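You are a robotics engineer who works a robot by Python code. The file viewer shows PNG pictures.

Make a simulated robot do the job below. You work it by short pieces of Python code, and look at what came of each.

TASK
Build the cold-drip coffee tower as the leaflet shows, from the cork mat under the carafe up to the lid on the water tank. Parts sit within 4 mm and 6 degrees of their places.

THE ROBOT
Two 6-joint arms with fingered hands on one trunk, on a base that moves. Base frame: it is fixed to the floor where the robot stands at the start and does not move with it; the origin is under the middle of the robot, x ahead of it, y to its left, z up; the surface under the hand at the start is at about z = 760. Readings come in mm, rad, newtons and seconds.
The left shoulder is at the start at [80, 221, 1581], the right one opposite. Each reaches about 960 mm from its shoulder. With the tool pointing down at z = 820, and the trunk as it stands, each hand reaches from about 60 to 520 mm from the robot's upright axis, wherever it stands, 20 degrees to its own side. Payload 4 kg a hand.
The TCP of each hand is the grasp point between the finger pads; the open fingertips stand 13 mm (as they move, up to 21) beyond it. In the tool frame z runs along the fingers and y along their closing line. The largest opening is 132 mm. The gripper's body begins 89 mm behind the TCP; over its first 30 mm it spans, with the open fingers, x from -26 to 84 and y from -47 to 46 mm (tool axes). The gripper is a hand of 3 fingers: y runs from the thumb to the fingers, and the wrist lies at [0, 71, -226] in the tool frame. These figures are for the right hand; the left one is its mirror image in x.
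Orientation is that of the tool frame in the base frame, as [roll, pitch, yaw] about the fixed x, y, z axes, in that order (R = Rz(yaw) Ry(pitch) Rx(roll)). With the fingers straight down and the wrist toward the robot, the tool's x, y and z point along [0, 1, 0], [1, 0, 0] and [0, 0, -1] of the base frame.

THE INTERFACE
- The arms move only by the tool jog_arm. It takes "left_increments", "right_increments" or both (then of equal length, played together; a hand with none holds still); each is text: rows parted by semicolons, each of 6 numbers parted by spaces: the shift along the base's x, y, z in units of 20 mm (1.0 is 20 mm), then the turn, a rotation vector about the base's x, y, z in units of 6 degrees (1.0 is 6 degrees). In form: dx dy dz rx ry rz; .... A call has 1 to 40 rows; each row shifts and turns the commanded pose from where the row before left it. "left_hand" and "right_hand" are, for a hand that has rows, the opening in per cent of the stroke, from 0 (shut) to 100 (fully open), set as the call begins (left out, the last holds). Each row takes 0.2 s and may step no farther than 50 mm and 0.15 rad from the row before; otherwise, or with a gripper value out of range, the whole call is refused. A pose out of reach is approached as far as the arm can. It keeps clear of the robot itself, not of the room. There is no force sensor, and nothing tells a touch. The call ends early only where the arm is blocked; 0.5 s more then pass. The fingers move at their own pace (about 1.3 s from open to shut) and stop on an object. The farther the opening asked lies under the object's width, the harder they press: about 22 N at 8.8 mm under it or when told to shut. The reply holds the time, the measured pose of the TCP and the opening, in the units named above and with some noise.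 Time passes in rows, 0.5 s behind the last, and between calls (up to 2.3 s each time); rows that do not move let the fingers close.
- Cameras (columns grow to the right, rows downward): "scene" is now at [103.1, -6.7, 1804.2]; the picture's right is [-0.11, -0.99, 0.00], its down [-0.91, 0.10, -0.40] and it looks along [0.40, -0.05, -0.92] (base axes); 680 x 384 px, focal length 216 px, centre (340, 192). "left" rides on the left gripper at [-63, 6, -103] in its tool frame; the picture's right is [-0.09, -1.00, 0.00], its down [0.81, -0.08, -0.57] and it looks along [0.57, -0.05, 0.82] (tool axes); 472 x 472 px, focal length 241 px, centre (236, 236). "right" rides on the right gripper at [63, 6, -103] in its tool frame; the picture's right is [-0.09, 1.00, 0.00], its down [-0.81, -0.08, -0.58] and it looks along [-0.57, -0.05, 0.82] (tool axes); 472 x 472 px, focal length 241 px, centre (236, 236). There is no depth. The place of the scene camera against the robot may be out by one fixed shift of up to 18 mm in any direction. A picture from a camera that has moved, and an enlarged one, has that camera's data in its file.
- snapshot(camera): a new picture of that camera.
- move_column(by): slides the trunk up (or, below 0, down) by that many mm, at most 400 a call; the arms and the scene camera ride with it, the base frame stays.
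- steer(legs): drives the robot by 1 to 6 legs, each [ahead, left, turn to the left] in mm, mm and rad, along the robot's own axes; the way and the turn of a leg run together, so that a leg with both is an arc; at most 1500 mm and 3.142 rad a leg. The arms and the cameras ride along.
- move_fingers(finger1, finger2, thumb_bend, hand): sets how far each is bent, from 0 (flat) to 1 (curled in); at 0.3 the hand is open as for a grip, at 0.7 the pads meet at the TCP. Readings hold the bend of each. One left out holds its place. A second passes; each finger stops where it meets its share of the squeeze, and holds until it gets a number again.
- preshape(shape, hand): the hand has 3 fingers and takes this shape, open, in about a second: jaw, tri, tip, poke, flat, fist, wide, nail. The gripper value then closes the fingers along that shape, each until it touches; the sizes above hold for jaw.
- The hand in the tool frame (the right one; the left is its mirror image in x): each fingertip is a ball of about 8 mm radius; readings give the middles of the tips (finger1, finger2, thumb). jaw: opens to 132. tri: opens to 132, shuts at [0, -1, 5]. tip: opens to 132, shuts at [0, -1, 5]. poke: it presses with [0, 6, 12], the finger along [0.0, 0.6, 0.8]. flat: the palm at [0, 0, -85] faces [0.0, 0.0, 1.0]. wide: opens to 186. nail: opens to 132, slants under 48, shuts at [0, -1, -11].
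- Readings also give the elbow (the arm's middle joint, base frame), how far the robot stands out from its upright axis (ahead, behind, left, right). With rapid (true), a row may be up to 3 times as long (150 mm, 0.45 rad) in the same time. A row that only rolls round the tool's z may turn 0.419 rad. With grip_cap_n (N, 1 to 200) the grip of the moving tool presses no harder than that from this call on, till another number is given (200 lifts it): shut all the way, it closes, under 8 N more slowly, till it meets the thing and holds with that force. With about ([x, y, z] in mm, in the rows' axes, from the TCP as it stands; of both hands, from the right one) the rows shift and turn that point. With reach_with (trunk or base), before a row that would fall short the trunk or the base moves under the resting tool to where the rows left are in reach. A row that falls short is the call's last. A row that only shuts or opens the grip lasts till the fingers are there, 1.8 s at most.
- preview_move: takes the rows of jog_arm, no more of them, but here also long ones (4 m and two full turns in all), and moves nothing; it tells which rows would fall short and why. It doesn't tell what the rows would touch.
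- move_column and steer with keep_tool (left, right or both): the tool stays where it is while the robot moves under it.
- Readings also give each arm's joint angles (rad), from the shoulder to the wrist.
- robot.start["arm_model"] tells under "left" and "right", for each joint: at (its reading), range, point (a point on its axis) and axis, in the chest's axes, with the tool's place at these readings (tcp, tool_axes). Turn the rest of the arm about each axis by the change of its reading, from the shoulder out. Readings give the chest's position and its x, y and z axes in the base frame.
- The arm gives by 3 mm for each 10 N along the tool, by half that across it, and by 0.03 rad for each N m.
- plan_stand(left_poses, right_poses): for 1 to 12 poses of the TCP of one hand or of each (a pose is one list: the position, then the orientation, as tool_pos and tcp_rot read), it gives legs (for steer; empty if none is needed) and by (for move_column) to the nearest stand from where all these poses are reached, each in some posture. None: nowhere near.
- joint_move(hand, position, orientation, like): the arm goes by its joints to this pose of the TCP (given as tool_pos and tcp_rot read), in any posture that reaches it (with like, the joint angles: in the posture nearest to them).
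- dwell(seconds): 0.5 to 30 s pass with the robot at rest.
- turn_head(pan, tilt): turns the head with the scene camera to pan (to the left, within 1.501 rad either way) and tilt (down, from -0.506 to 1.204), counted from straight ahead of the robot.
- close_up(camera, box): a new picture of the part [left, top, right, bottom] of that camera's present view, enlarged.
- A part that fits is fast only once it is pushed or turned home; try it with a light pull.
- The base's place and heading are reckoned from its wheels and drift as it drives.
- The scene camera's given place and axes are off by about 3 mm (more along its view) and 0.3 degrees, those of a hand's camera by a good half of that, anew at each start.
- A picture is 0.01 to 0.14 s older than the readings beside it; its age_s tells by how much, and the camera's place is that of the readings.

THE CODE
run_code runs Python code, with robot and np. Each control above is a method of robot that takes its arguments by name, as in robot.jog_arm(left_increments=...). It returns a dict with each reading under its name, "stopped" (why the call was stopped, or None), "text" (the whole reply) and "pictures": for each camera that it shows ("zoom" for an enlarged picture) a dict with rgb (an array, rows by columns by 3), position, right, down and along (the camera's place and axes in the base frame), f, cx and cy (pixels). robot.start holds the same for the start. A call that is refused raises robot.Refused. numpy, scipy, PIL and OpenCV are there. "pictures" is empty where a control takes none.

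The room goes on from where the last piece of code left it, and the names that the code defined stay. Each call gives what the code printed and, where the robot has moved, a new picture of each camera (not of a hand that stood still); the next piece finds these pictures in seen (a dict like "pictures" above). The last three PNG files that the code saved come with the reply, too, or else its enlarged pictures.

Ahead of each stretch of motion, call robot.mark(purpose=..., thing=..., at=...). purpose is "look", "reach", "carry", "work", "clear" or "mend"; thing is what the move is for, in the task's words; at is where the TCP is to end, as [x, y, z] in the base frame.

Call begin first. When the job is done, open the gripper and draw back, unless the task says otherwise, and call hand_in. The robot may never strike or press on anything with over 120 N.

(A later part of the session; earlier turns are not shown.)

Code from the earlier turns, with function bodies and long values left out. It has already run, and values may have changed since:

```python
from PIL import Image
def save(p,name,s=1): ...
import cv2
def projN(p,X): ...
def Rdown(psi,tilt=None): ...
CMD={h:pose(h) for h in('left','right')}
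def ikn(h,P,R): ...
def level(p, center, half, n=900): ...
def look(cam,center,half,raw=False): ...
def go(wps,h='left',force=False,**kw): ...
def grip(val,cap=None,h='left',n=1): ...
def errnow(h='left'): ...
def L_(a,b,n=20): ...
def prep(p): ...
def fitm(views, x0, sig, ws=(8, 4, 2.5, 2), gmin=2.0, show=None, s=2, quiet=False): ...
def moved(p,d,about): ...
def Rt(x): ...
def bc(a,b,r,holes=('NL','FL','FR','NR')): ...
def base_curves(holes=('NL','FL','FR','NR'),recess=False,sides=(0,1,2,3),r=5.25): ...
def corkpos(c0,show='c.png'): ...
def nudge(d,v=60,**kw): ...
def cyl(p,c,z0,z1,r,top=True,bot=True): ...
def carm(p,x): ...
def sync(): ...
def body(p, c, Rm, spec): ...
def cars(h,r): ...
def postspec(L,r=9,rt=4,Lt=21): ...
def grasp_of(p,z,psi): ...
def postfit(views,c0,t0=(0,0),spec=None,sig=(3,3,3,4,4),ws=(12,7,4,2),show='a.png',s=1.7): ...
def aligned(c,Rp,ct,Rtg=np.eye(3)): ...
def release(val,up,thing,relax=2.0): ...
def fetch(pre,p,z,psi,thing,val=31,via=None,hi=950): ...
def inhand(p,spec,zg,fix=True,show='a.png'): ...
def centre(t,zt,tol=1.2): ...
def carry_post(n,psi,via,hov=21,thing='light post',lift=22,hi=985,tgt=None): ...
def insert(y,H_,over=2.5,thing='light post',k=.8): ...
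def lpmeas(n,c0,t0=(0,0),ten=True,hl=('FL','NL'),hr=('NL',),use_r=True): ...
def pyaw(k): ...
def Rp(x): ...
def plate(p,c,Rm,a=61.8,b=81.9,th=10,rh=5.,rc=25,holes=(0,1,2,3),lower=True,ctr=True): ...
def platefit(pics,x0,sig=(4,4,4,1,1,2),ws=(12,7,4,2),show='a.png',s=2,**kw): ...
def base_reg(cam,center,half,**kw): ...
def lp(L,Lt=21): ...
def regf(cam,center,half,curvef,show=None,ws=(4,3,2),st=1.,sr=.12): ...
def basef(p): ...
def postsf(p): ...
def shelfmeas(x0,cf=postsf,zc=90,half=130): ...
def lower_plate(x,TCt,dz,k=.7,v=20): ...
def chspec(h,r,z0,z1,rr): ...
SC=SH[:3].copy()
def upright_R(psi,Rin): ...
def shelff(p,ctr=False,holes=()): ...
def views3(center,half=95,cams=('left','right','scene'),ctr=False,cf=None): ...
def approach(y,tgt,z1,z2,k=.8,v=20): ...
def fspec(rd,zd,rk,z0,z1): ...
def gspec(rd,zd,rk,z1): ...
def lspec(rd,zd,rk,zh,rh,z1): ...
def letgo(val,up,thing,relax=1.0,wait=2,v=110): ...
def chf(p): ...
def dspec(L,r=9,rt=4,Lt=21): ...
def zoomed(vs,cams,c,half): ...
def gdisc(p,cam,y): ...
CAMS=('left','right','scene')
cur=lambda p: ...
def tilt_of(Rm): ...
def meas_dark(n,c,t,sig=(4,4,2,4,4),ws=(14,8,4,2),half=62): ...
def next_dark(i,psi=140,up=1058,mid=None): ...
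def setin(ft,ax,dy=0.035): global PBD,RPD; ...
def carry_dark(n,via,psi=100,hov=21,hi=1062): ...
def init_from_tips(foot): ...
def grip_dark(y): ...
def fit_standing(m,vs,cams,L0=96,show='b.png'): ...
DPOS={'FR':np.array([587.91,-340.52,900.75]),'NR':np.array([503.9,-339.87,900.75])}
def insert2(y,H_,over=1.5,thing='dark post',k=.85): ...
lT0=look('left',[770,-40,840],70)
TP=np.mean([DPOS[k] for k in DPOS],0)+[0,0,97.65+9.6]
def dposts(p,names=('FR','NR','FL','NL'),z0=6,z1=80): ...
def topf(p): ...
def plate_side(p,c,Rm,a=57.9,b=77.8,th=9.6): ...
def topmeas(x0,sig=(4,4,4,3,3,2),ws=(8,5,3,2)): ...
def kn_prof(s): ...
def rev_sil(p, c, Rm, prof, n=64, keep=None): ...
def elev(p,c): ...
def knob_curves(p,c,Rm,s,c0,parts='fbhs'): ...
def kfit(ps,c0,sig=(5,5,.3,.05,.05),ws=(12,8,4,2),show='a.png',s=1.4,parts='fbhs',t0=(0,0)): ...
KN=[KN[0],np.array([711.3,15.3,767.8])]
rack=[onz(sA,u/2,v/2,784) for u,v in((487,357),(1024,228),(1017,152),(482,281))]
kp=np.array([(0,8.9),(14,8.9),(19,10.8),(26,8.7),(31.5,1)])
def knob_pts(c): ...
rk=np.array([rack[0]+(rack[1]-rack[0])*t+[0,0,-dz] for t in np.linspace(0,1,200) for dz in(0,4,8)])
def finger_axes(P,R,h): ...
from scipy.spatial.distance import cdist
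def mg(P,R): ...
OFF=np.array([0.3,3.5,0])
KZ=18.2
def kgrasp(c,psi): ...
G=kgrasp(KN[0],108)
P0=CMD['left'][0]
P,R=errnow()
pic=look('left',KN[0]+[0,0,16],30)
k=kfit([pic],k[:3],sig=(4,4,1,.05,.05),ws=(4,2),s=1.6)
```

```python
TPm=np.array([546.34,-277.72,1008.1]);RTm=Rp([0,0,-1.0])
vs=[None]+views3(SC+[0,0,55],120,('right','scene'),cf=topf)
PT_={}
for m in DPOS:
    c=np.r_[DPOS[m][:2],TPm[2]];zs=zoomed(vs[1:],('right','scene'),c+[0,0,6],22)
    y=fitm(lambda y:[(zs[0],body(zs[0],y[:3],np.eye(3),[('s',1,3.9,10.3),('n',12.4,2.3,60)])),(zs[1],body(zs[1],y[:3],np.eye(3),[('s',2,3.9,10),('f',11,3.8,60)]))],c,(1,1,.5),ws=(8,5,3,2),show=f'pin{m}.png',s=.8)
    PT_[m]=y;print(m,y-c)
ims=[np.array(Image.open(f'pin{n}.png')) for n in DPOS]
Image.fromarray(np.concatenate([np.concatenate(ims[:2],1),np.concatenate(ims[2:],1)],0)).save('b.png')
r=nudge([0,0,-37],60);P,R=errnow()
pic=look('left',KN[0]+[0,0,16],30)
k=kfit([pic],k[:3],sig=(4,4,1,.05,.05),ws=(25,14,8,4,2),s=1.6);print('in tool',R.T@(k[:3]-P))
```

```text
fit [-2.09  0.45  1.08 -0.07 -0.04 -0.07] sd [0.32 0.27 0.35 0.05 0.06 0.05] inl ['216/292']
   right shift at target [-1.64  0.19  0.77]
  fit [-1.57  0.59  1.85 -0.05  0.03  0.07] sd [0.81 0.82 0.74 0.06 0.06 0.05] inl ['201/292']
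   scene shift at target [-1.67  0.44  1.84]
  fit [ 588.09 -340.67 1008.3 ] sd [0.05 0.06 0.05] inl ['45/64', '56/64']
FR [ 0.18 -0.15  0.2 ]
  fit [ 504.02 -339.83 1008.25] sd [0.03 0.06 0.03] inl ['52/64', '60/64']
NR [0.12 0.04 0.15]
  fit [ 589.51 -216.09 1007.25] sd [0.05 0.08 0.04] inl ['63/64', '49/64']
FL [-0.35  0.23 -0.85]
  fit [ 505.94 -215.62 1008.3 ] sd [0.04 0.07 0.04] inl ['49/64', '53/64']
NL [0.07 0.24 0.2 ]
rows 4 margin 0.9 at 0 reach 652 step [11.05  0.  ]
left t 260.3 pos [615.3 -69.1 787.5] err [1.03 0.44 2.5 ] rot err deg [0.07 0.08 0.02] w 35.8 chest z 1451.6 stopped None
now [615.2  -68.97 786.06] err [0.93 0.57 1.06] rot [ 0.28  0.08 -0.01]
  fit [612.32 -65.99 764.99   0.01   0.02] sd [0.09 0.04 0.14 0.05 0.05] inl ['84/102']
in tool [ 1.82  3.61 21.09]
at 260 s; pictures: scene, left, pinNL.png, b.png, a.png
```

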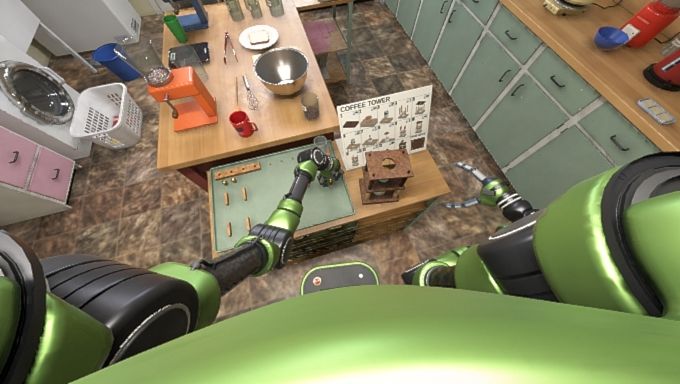

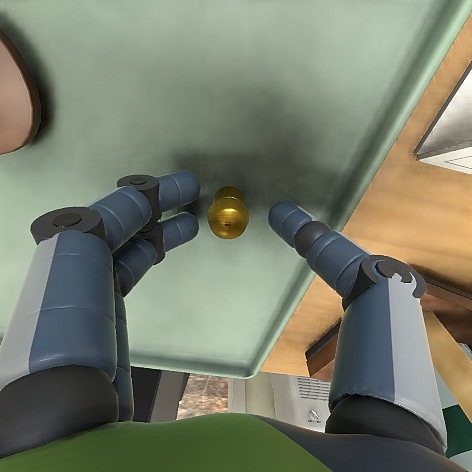

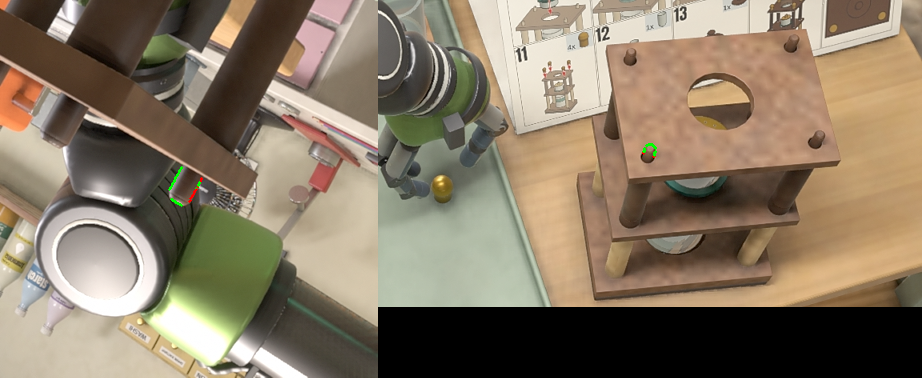

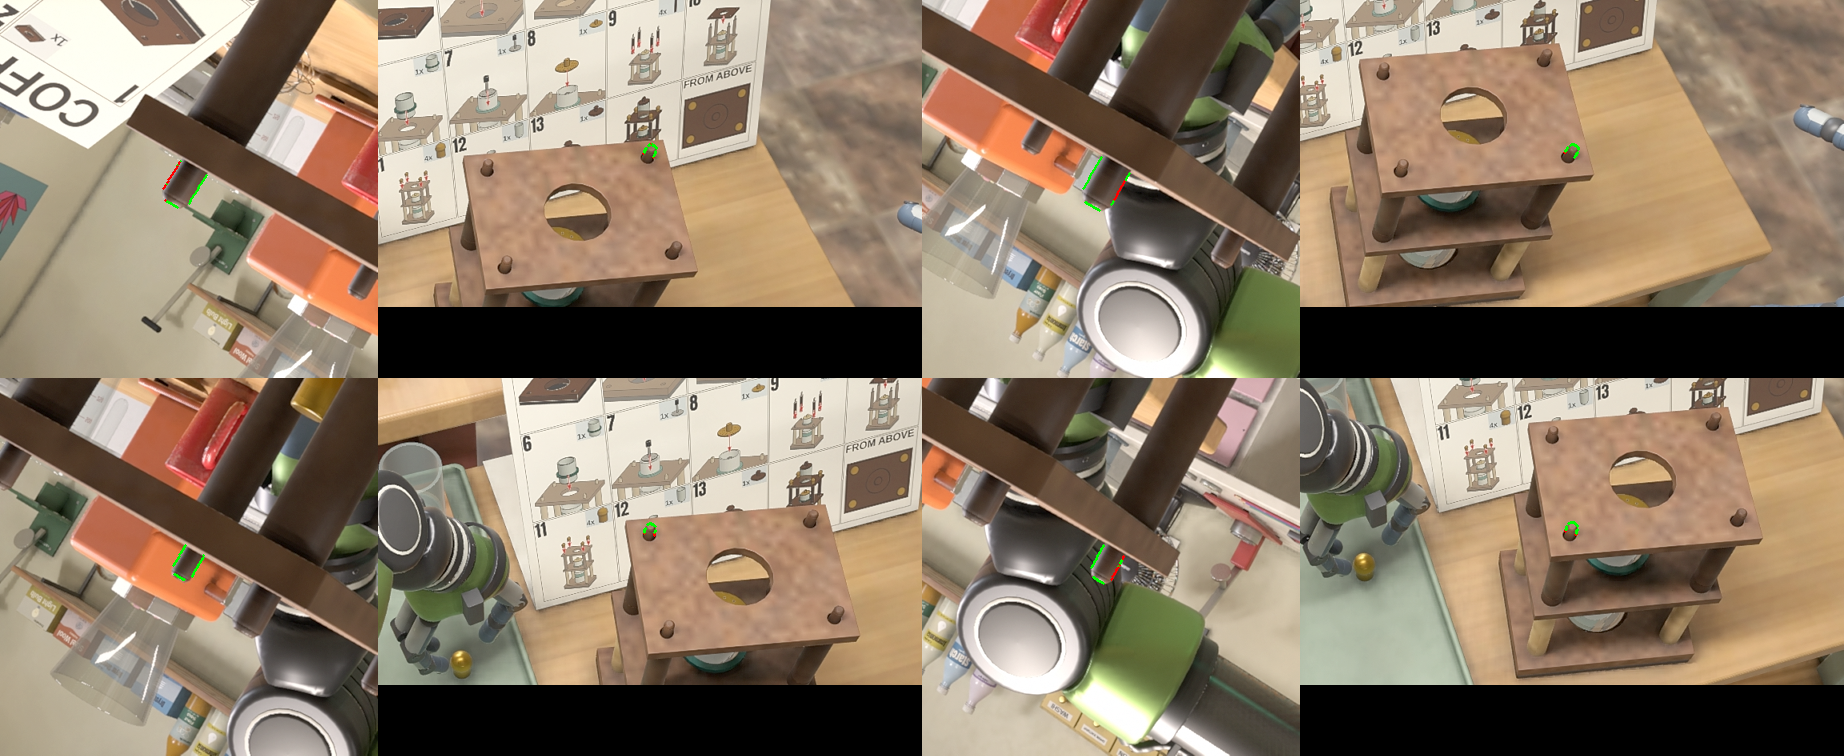

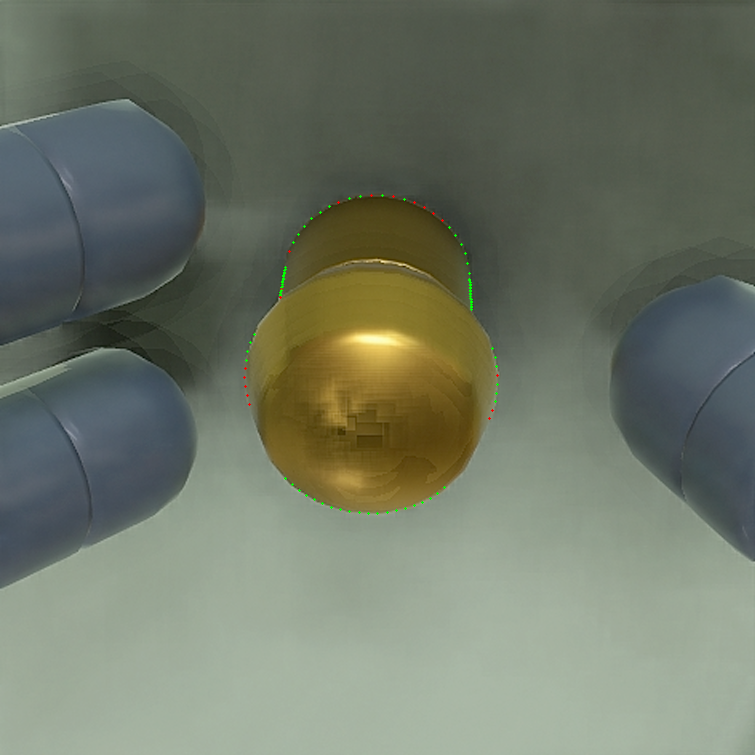

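```python
for m in PT_: PT_[m][2]=1008.2
PT_['FL'][:2]=[589.75,-216.2]
KS=np.array([8.78,14,19,10.62,26,8.6,31.5])
k=kfit([pic],k[:3],sig=(4,4,3,.05,.05),ws=(6,4,2),s=1.6);print('in tool',R.T@(k[:3]-P))
r=grip(0,cap=12);P,R=errnow();print(init_from_tips(None))
pic=look('left',k[:3]+[0,0,16],30)
k=kfit([pic],k[:3],sig=(3,3,1,4,4),ws=(25,14,8,4,2),s=1.6);print('in tool',R.T@(k[:3]-P),R.T@Rt(k[3:])@[0,0,1])
```

```text
fit [613.12 -65.71 766.27   0.     0.01] sd [0.1  0.04 0.15 0.05 0.05] inl ['81/102']
in tool [ 0.97  3.64 19.81]
left t 261.9 pos [614.9 -69.1 787.5] err [0.63 0.44 2.5 ] rot err deg [0.07 0.08 0.02] w 14.2 chest z 1451.6 stopped None
tips [[-12.0, 11.4, 5.6], [11.8, 13.8, 5.0], [-0.3, -17.2, 4.0]] [0.68, 0.66, 0.64]
now [614.96 -68.93 786.04] err [0.69 0.61 1.04] rot [0.25 0.05 0.01]
[0.64 1.26 4.  ]
  fit [617.67 -62.12 768.85  18.01  -8.53] sd [0.24 0.13 0.22 0.55 0.8 ] inl ['42/102']
in tool [-4.67  5.56 17.22] [ 0.23 -0.24 -0.94]
at 262 s; pictures: scene, left, a.png
```

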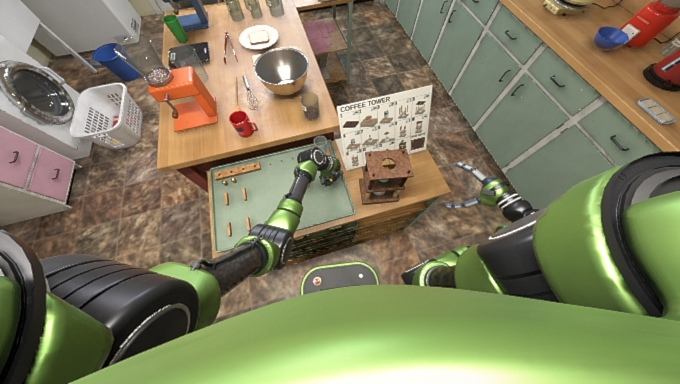

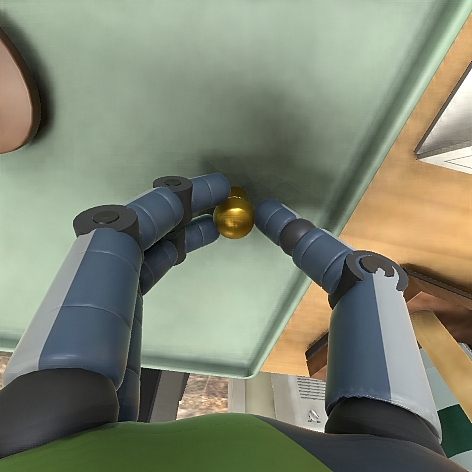

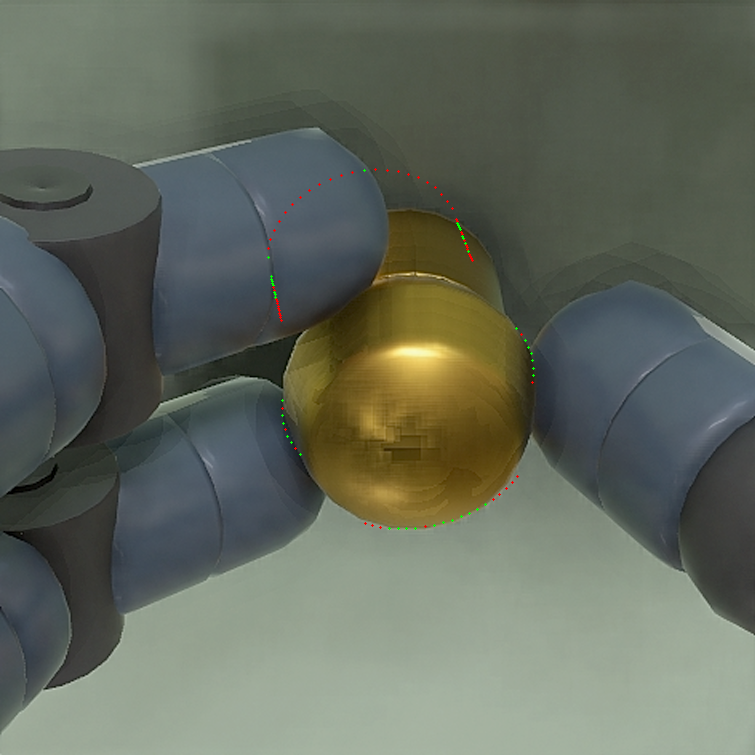

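```python
def kn_left(p,c,Rm,c0,foot=True):
    c=np.array(c);v=Rm.T@(p['position']-c-Rm@[0,0,20]);az=np.arctan2(v[1],v[0])
    def arc(z,r,a0,a1,n):
        a=az+np.radians(np.linspace(a0,a1,n));X=lambda a:c+(Rm@np.stack([r*np.cos(a),r*np.sin(a),0*a+z])).T
        return np.stack([X(a),X(a+.01)],1)
    s=KS
    return ([arc(0,s[0],-65,-2,22)] if foot else [])+[arc(s[2],s[3],68,105,10),arc(s[2],s[3],-55,-105,12),arc(s[4],s[5],135,225,24)]
ct=init_from_tips(None);c0=P+R@np.r_[ct[:2],19.5]
k=fitm(lambda y:[(pic,kn_left(pic,y[:3],Rt(y[3:]),c0))],np.r_[c0,0,0],(3,3,1,4,4),ws=(16,8,4,2),show='a.png',s=1.6);print('in tool',R.T@(k[:3]-P),R.T@Rt(k[3:])@[0,0,1])
```

```text
fit [613.48 -68.01 766.3    0.98   1.99] sd [0.09 0.09 0.24 0.28 0.24] inl ['61/68']
in tool [ 1.13  1.24 19.74] [-0.03 -0.02 -1.  ]
at 262 s; pictures: a.png
```

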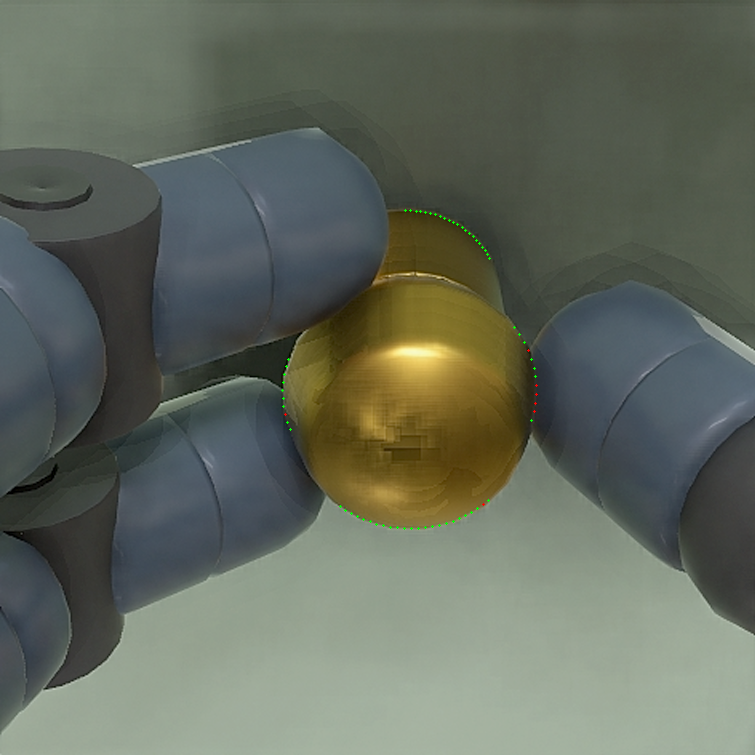

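```python
KB=R.T@(k[:3]-P);KB[2]=19.3
def topplf(p,holes=()):
    plate.lock={};return plate(p,TPm,RTm,57.9,77.8,9.6,5.0,24.9,holes=holes,ctr=True,lower=False)
def views_top():
    l=regf('left',TPm,95,topplf,ws=(8,5,3,2),sr=.15)
    r_=regf('right',SC+[0,0,75],110,lambda p:plate_side(p,TPm,RTm)+dposts(p)+shelff(p),sr=.15)
    s=regf('scene',SC+[0,0,70],120,lambda p:topplf(p)+shelff(p)[2:3],sr=.15)
    return [l,r_,s]
def kn_side(p,c,Rm):
    c=np.array(c);v=Rm.T@(p['position']-c);az=np.arctan2(v[1],v[0]);s=KS;u=Rm@[0,0,1.];cs=body(p,c,Rm,[('n',0,s[0],65),('s',.7,s[0],6)])
    for sg in(1,-1):
        e=Rm@np.array([np.cos(az+sg*np.pi/2),np.sin(az+sg*np.pi/2),0])
        cs+=[L_(c+e*s[5]+u*s[4],c+e*1.0+u*s[6],8)]
    return cs
def meas_knob(m,c,t=(0,0),ws=(14,8,4,2),sig=(3,3,2,3,3)):
    vs=views_top();zs=zoomed(vs,CAMS,c+[0,0,10],30)
    y=fitm(lambda y:[(zs[0],kn_left(zs[0],y[:3],Rt(y[3:]),c)),(zs[1],kn_side(zs[1],y[:3],Rt(y[3:]))),(zs[2],body(zs[2],y[:3],Rt(y[3:]),[('n',0,KS[0],70)]))],np.r_[c,t],sig,ws=ws,show='a.png',s=1.2)
    print('foot - pin',y[:3]-PT_[m],'tilt',y[3:]);return y,vs,zs
def carry_knob(m,via,psi=100,hov=21,hi=1068,lift=25):
    R1=Rdown(psi);Tg=PT_[m]+[0,0,hov]-R1@KB;P0=CMD['left'][0]
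    robot.mark(purpose='carry',thing='brass knob',at=(Tg-[0,0,hov]).tolist())
    wp=[(P0+[0,0,8],None,45),(P0+[0,0,lift+15],None,150,12)]+via+[([Tg[0],Tg[1]+10,hi],R1,None,14),(Tg,None,60)]
    r=go(wp);P,R=errnow();return P+R@KB
m='FR';c=carry_knob(m,[([600,-95,1020],Rdown(104),None,50),([592,-190,1070],None,None,40)])
y,vs,zs=meas_knob(m,c)
```

```text
rows 16 margin 0.4 at 8 reach 648 step [41.71  0.02]
left t 265.8 pos [ 589.  -340.4 1050.3] err [-0.42  1.3   1.8 ] rot err deg [ 0.12  0.49 -0.23] w 13.3 chest z 1450.6 stopped None
now [ 589.48 -340.93 1049.67] err [0.06 0.77 1.17] rot [ 0.25  0.42 -0.26]
  fit [-1.03  0.22  0.53 -0.02  0.19  0.01] sd [0.25 0.37 0.31 0.1  0.11 0.07] inl ['91/160']
   left shift at target [-1.51  0.17  0.86]
  fit [-2.07  0.58  0.6   0.05  0.06 -0.09] sd [0.17 0.14 0.19 0.03 0.03 0.03] inl ['328/454']
   right shift at target [-1.62  0.38  0.73]
  fit [-1.71  0.58  1.57 -0.03  0.    0.01] sd [0.69 0.82 0.62 0.07 0.05 0.06] inl ['155/190']
   scene shift at target [-1.71  0.26  1.67]
  fit [ 587.14 -338.91 1031.34    0.02   -2.01] sd [0.06 0.1  0.05 0.3  0.15] inl ['42/68', '58/80', '10/24']
foot - pin [-0.95  1.77 23.14] tilt [ 0.02 -2.01]
at 266 s; pictures: scene, left, a.png
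```

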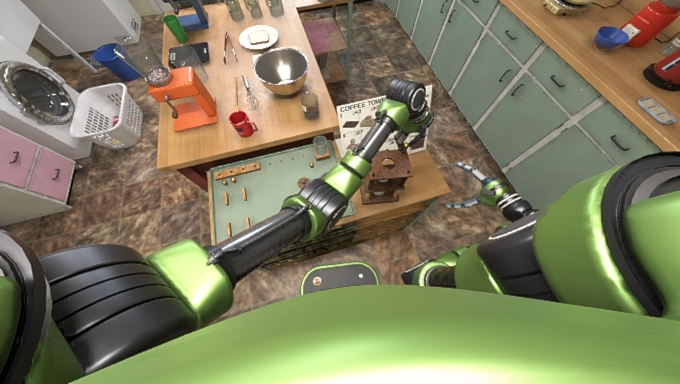

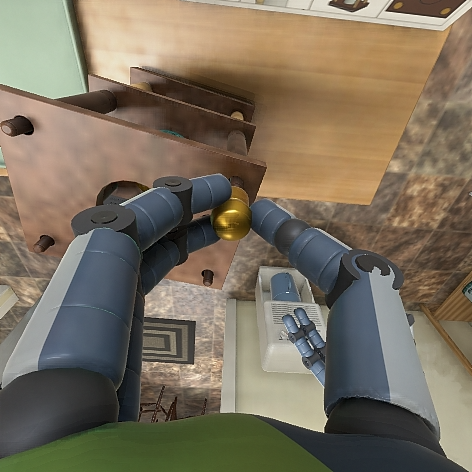

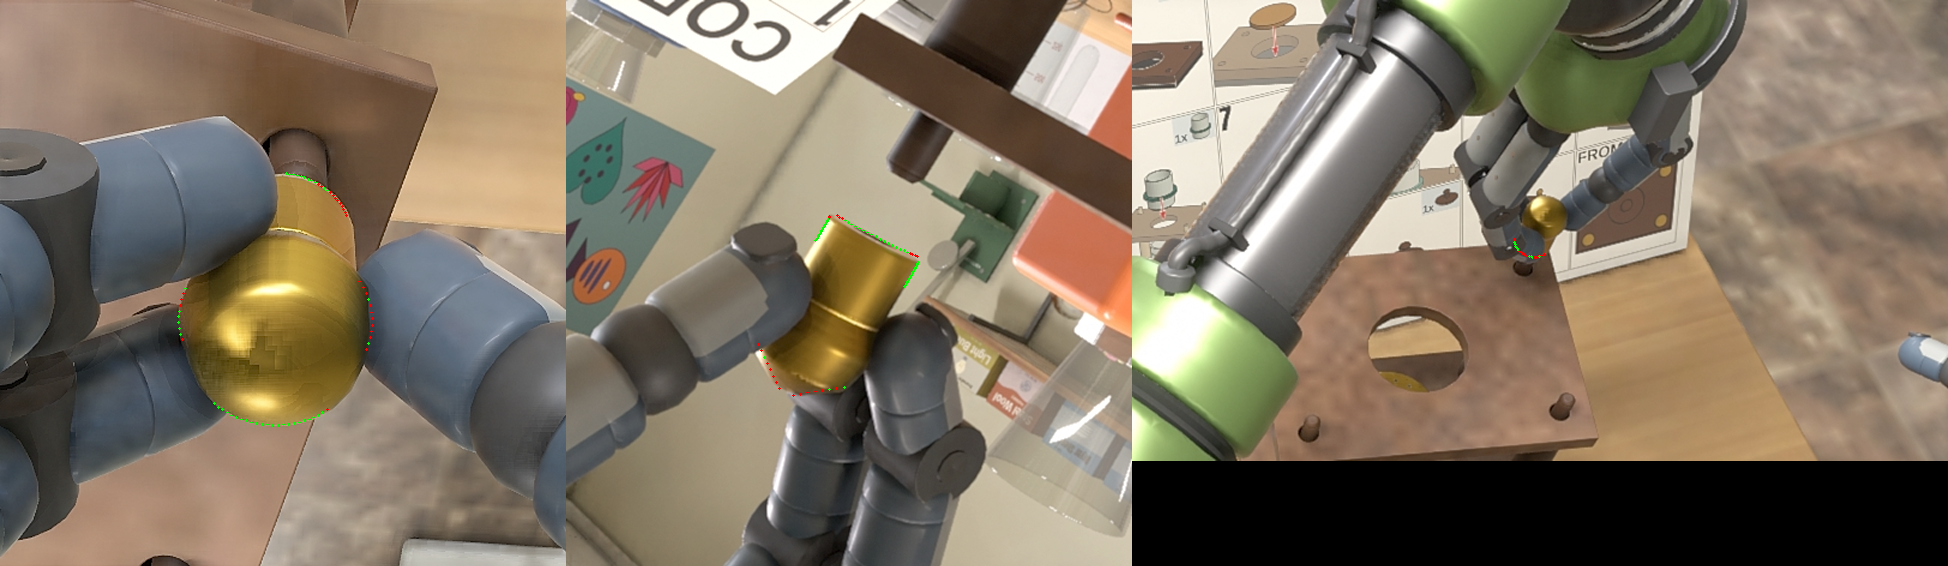

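```python
def kn_side(p,c,Rm,c0):
    c=np.array(c);v=Rm.T@(p['position']-c);az=np.arctan2(v[1],v[0]);s=KS;u=Rm@[0,0,1.]
    cs=body(p,c,Rm,([('f',0,s[0],60)] if c0[2]>p['position'][2]+6 else [])+[('n',0,s[0],60),('s',.7,s[0],6.5),('n',14,s[0],35)])
    for sg in(1,-1):
        e=Rm@np.array([np.cos(az+sg*np.pi/2),np.sin(az+sg*np.pi/2),0])
        cs+=[L_(c+e*s[5]+u*s[4],c+e*1.0+u*s[6],8)]
    return cs
def knfit(zs,c,t,ws=(14,8,4,2),sig=(3,3,2,6,6),foot=True):
    return fitm(lambda y:[(zs[0],kn_left(zs[0],y[:3],Rt(y[3:]),c,foot)),(zs[1],kn_side(zs[1],y[:3],Rt(y[3:]),c))],np.r_[c,t],sig,ws=ws,show='a.png',s=2)
print(zs[1]['position'])
y=knfit(zs,y[:3]+[0,-1.5,0],(-4,-2));print(y[:3]-PT_[m])
```

```text
[ 392.9  -601.81 1009.92]
  fit [ 587.26 -338.59 1032.24    0.61   -0.37] sd [0.05 0.06 0.03 0.17 0.13] inl ['38/68', '104/128']
[-0.83  2.09 24.04]
at 266 s; pictures: a.png
```

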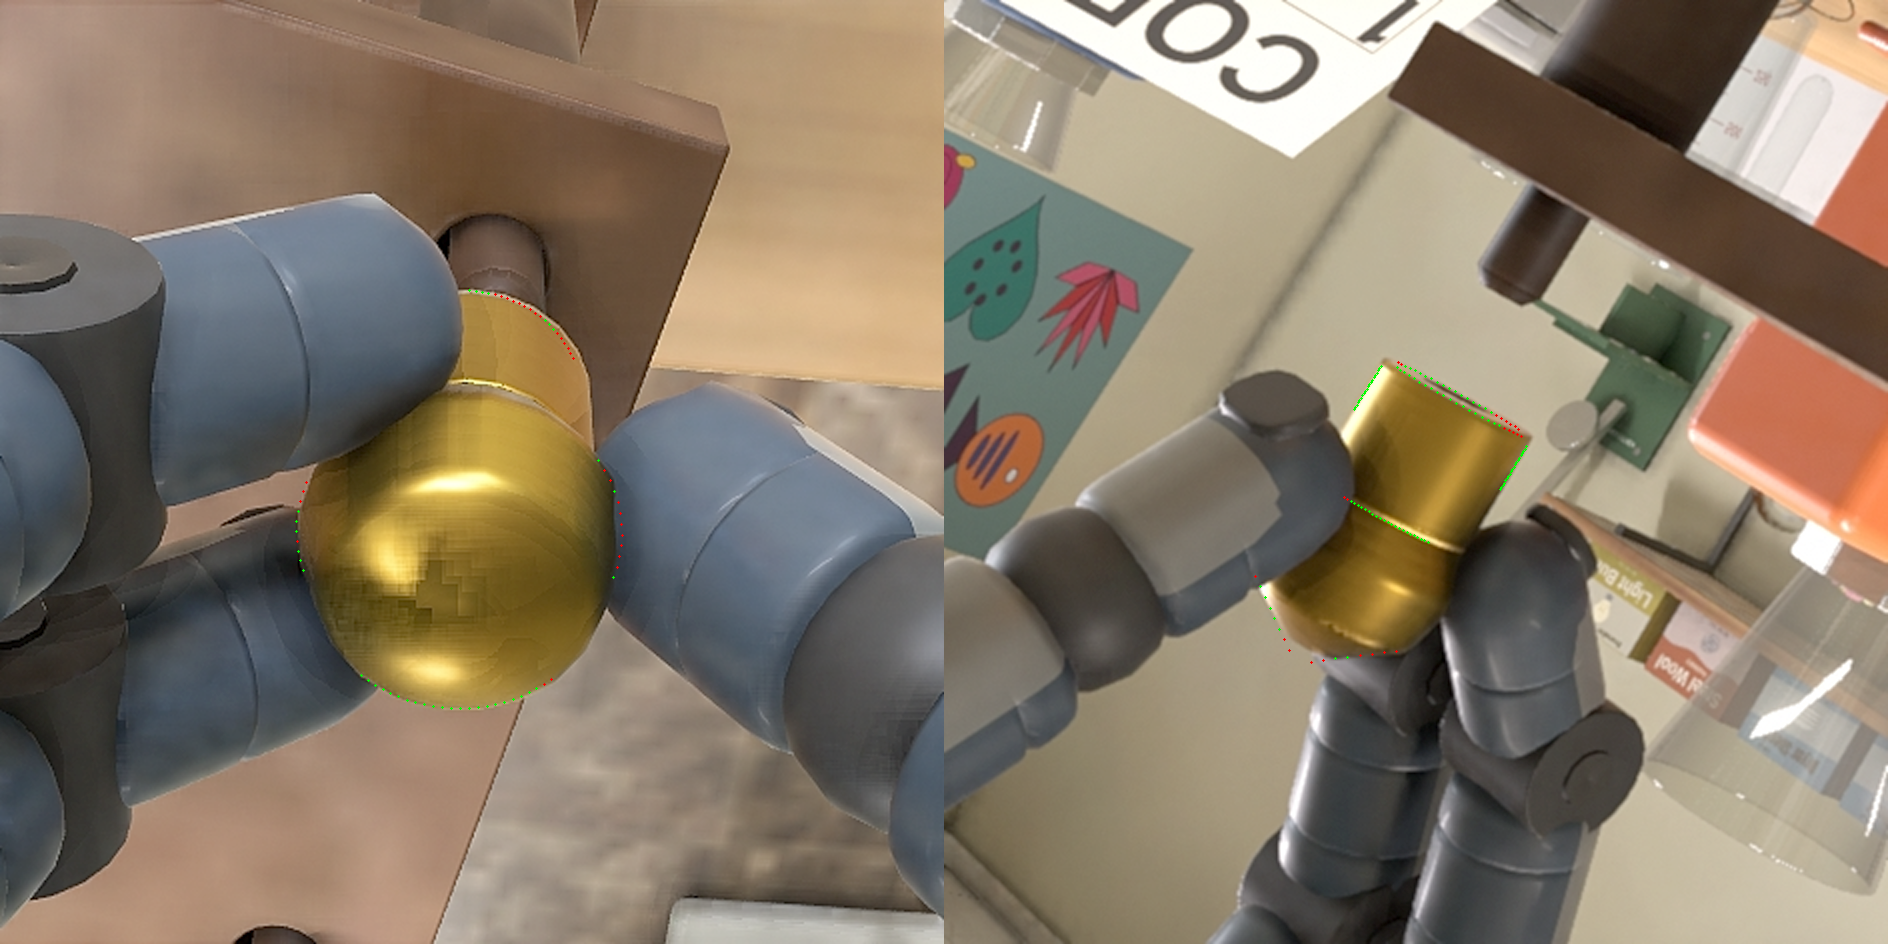

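```python
def meas_knob(m,c,t=(0,0),ws=(14,8,4,2),sig=(3,3,2,4,4),foot=True):
    vs=views_top();zs=zoomed(vs,CAMS,c+[0,0,10],30)
    y=knfit(zs,c,t,ws,sig,foot)
    im=np.array(Image.open('a.png'));x0=0
    for p in zs[:2]:
        for cv_ in body(p,PT_[m],np.eye(3),[('s',1,3.9,10.3)]):
            for u,v in projN(p,cv_[:,0])*2: cv2.circle(im,(int(u)+x0,int(v)),1,(0,200,255),-1)
        x0+=p['rgb'].shape[1]*2
    Image.fromarray(im).save('a.png')
    print('foot - pin',y[:3]-PT_[m],'tilt',y[3:]);return y,vs,zs
def kapproach(y,m,z=15.5,k=.75):
    d=PT_[m]-y[:3];P0=CMD['left'][0];l=np.r_[d[:2]*k,0]
    go([(P0+l+[0,0,(d[2]+z)*.6],None,20),(P0+l+[0,0,d[2]+z],None,20)]);return errnow()
kapproach(y,m)
y,vs,zs=meas_knob(m,PT_[m]+[0,0,15.5])
```

```text
rows 3 margin 0.46 at 0 reach 642 step [3.18 0.  ]
left t 266.9 pos [ 589.4 -340.7 1040.5] err [-0.64  2.57  0.54] rot err deg [ 0.07  0.13 -0.23] w 13.3 chest z 1450.6 stopped None
now [ 590.08 -341.12 1040.76] err [0.04 2.14 0.79] rot [ 0.31  0.14 -0.26]
  fit [-0.83  0.   -0.41 -0.02  0.11 -0.01] sd [0.22 0.36 0.36 0.1  0.11 0.07] inl ['84/160']
   left shift at target [-1.08 -0.03 -0.24]
  fit [-1.98  0.62  0.54  0.05  0.07 -0.08] sd [0.17 0.14 0.19 0.03 0.03 0.03] inl ['327/454']
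   right shift at target [-1.58  0.44  0.62]
  fit [-1.65  0.66  1.51 -0.04  0.01  0.02] sd [0.7  0.82 0.62 0.07 0.05 0.06] inl ['149/190']
   scene shift at target [-1.67  0.31  1.6 ]
  fit [ 588.42 -338.68 1022.07    1.93   -1.56] sd [0.04 0.06 0.03 0.16 0.13] inl ['39/68', '102/128']
foot - pin [ 0.33  1.99 13.87] tilt [ 1.93 -1.56]
at 267 s; pictures: scene, left, a.png
```

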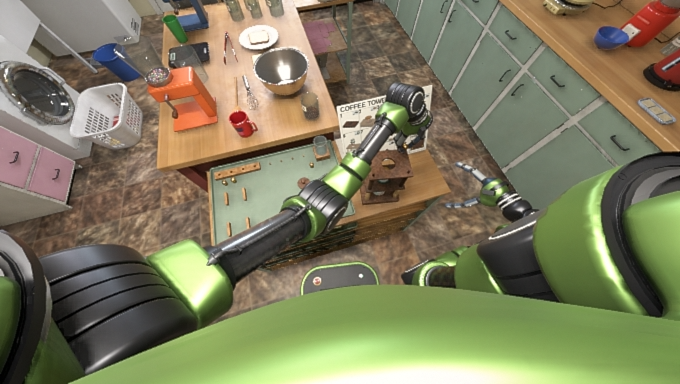

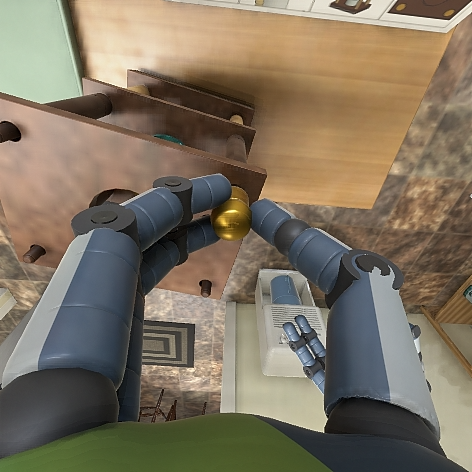

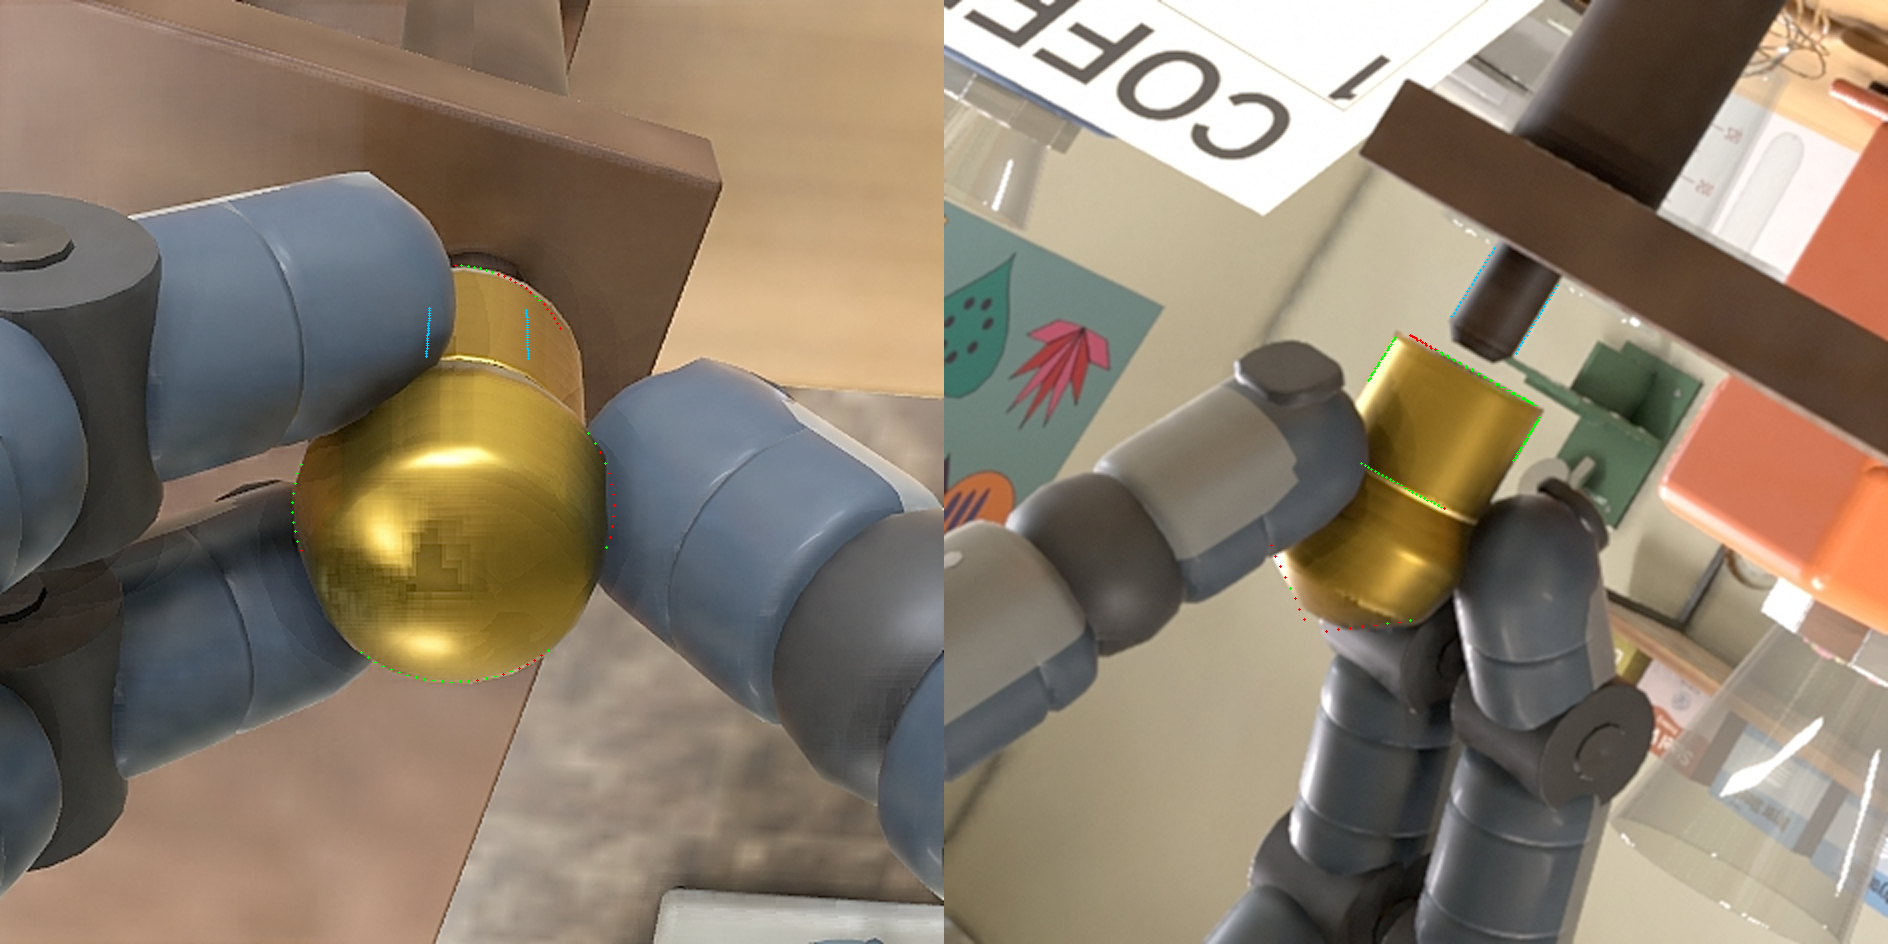

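```python
def kinsert(y,m,l,over=1.5):
    P0=CMD['left'][0];dz=PT_[m][2]-y[2];l=np.r_[l,0]
    robot.mark(purpose='work',thing='brass knob',at=(P0+l+[0,0,dz]).tolist())
    w=[(P0+l,None,6)] if np.linalg.norm(l)>.9 else []
    go(w+[(P0+l+[0,0,-5],None,14),(P0+l+[0,0,dz-over],None,25)]);return errnow()
kinsert(y,m,[-0.1,-1.4])
y,vs,zs=meas_knob(m,PT_[m])
```

```text
rows 6 margin 0.46 at 0 reach 647 step [4.36 0.  ]
left t 268.7 pos [ 586.8 -343.3 1025.1] err [-3.14  1.37  0.51] rot err deg [ 0.07  0.13 -0.23] w 13.0 chest z 1450.6 stopped None
now [ 588.46 -343.85 1024.46] err [-1.48  0.82 -0.13] rot [ 0.16  0.1  -0.2 ]
  fit [-0.22  0.63  0.16  0.15  0.12  0.3 ] sd [0.22 0.37 0.33 0.12 0.11 0.09] inl ['77/160']
   left shift at target [-0.72  0.42  0.5 ]
  fit [-0.71  0.26  0.32  0.1   0.11  0.11] sd [0.24 0.16 0.19 0.03 0.04 0.04] inl ['312/454']
   right shift at target [-1.38  0.6   0.59]
  fit [-0.65  0.46  2.16 -0.1   0.14  0.26] sd [0.74 0.84 0.68 0.07 0.05 0.07] inl ['138/190']
   scene shift at target [-1.34  0.98  1.62]
  fit [ 587.77 -340.61 1009.23    2.71   -2.46] sd [0.08 0.12 0.05 0.34 0.19] inl ['46/68', '77/104']
foot - pin [-0.32  0.06  1.03] tilt [ 2.71 -2.46]
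at 269 s; pictures: scene, left, a.png
```

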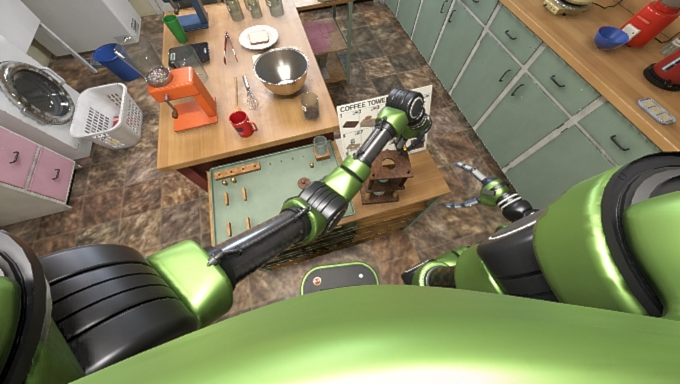

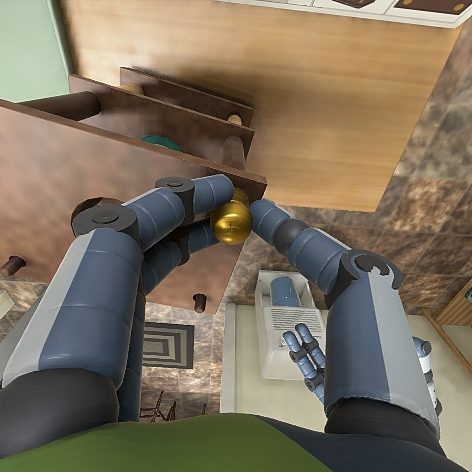

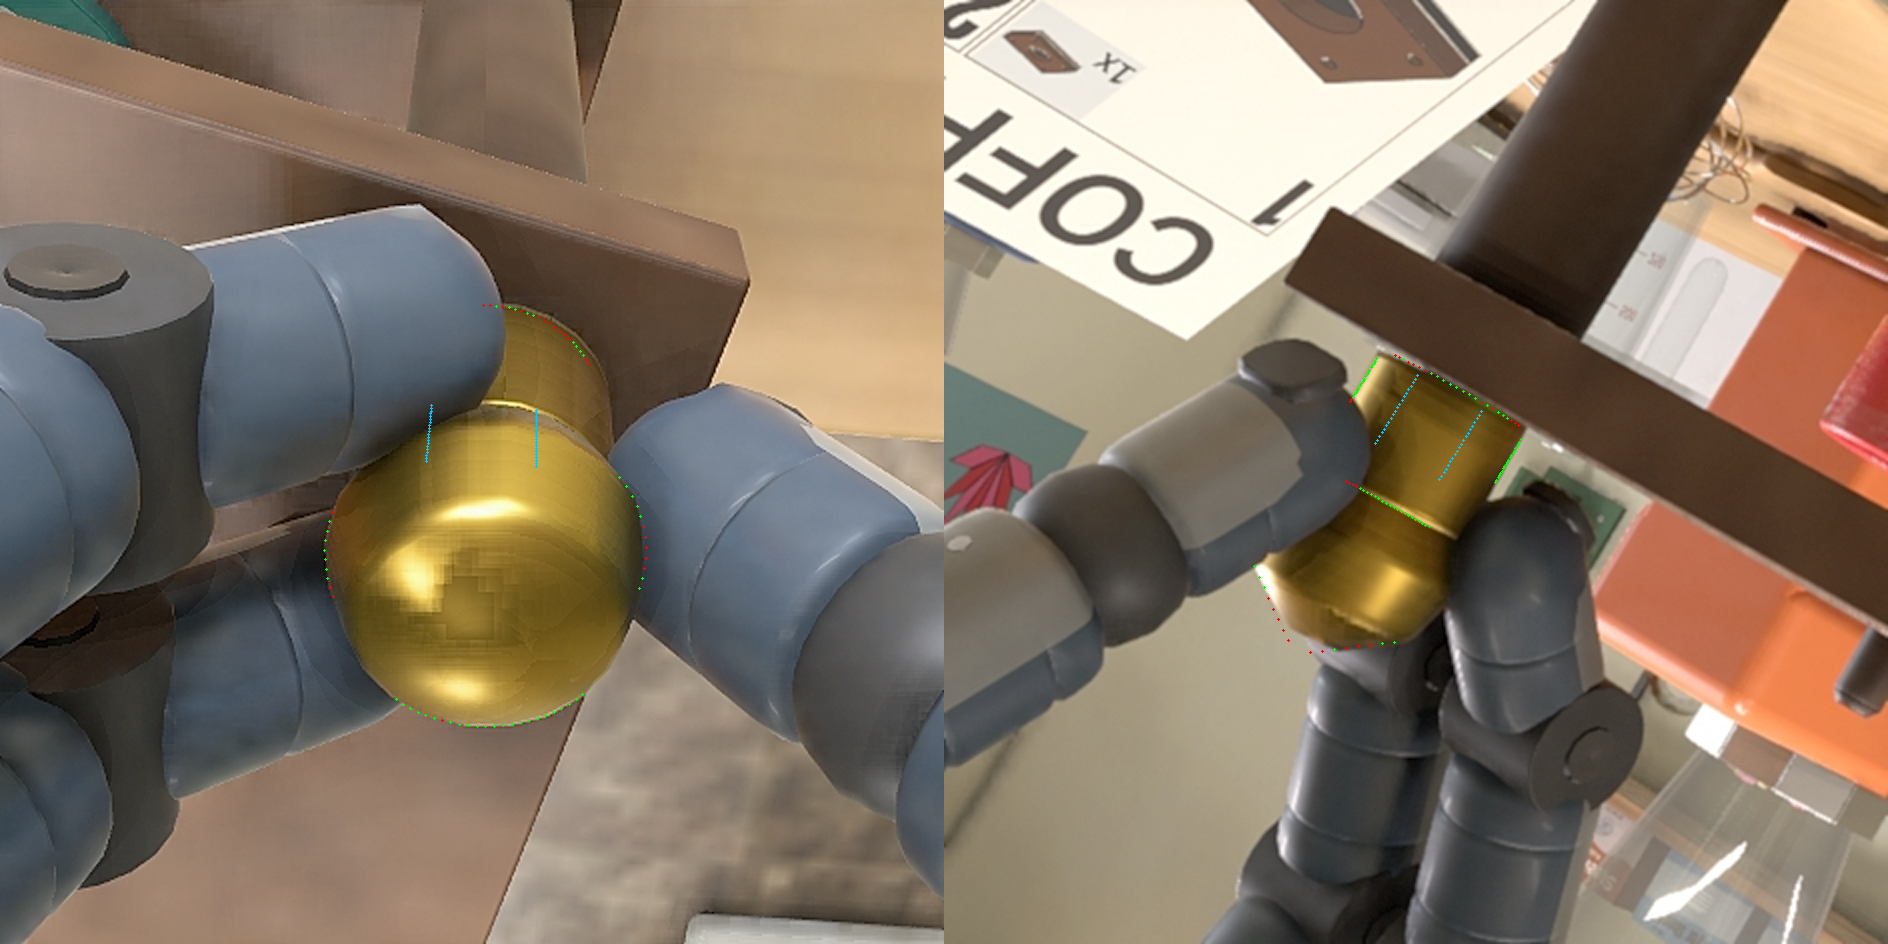

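```python
sT=look('scene',[770,-40,830],60);save(sT,'b.png',2)
save(lT0,'c.png',2)
rT=look('right',[770,-40,850],60);save(level(rT,[770,-40,850],60),'d.png')
```

```text
at 269 s; pictures: b.png, c.png, d.png
```

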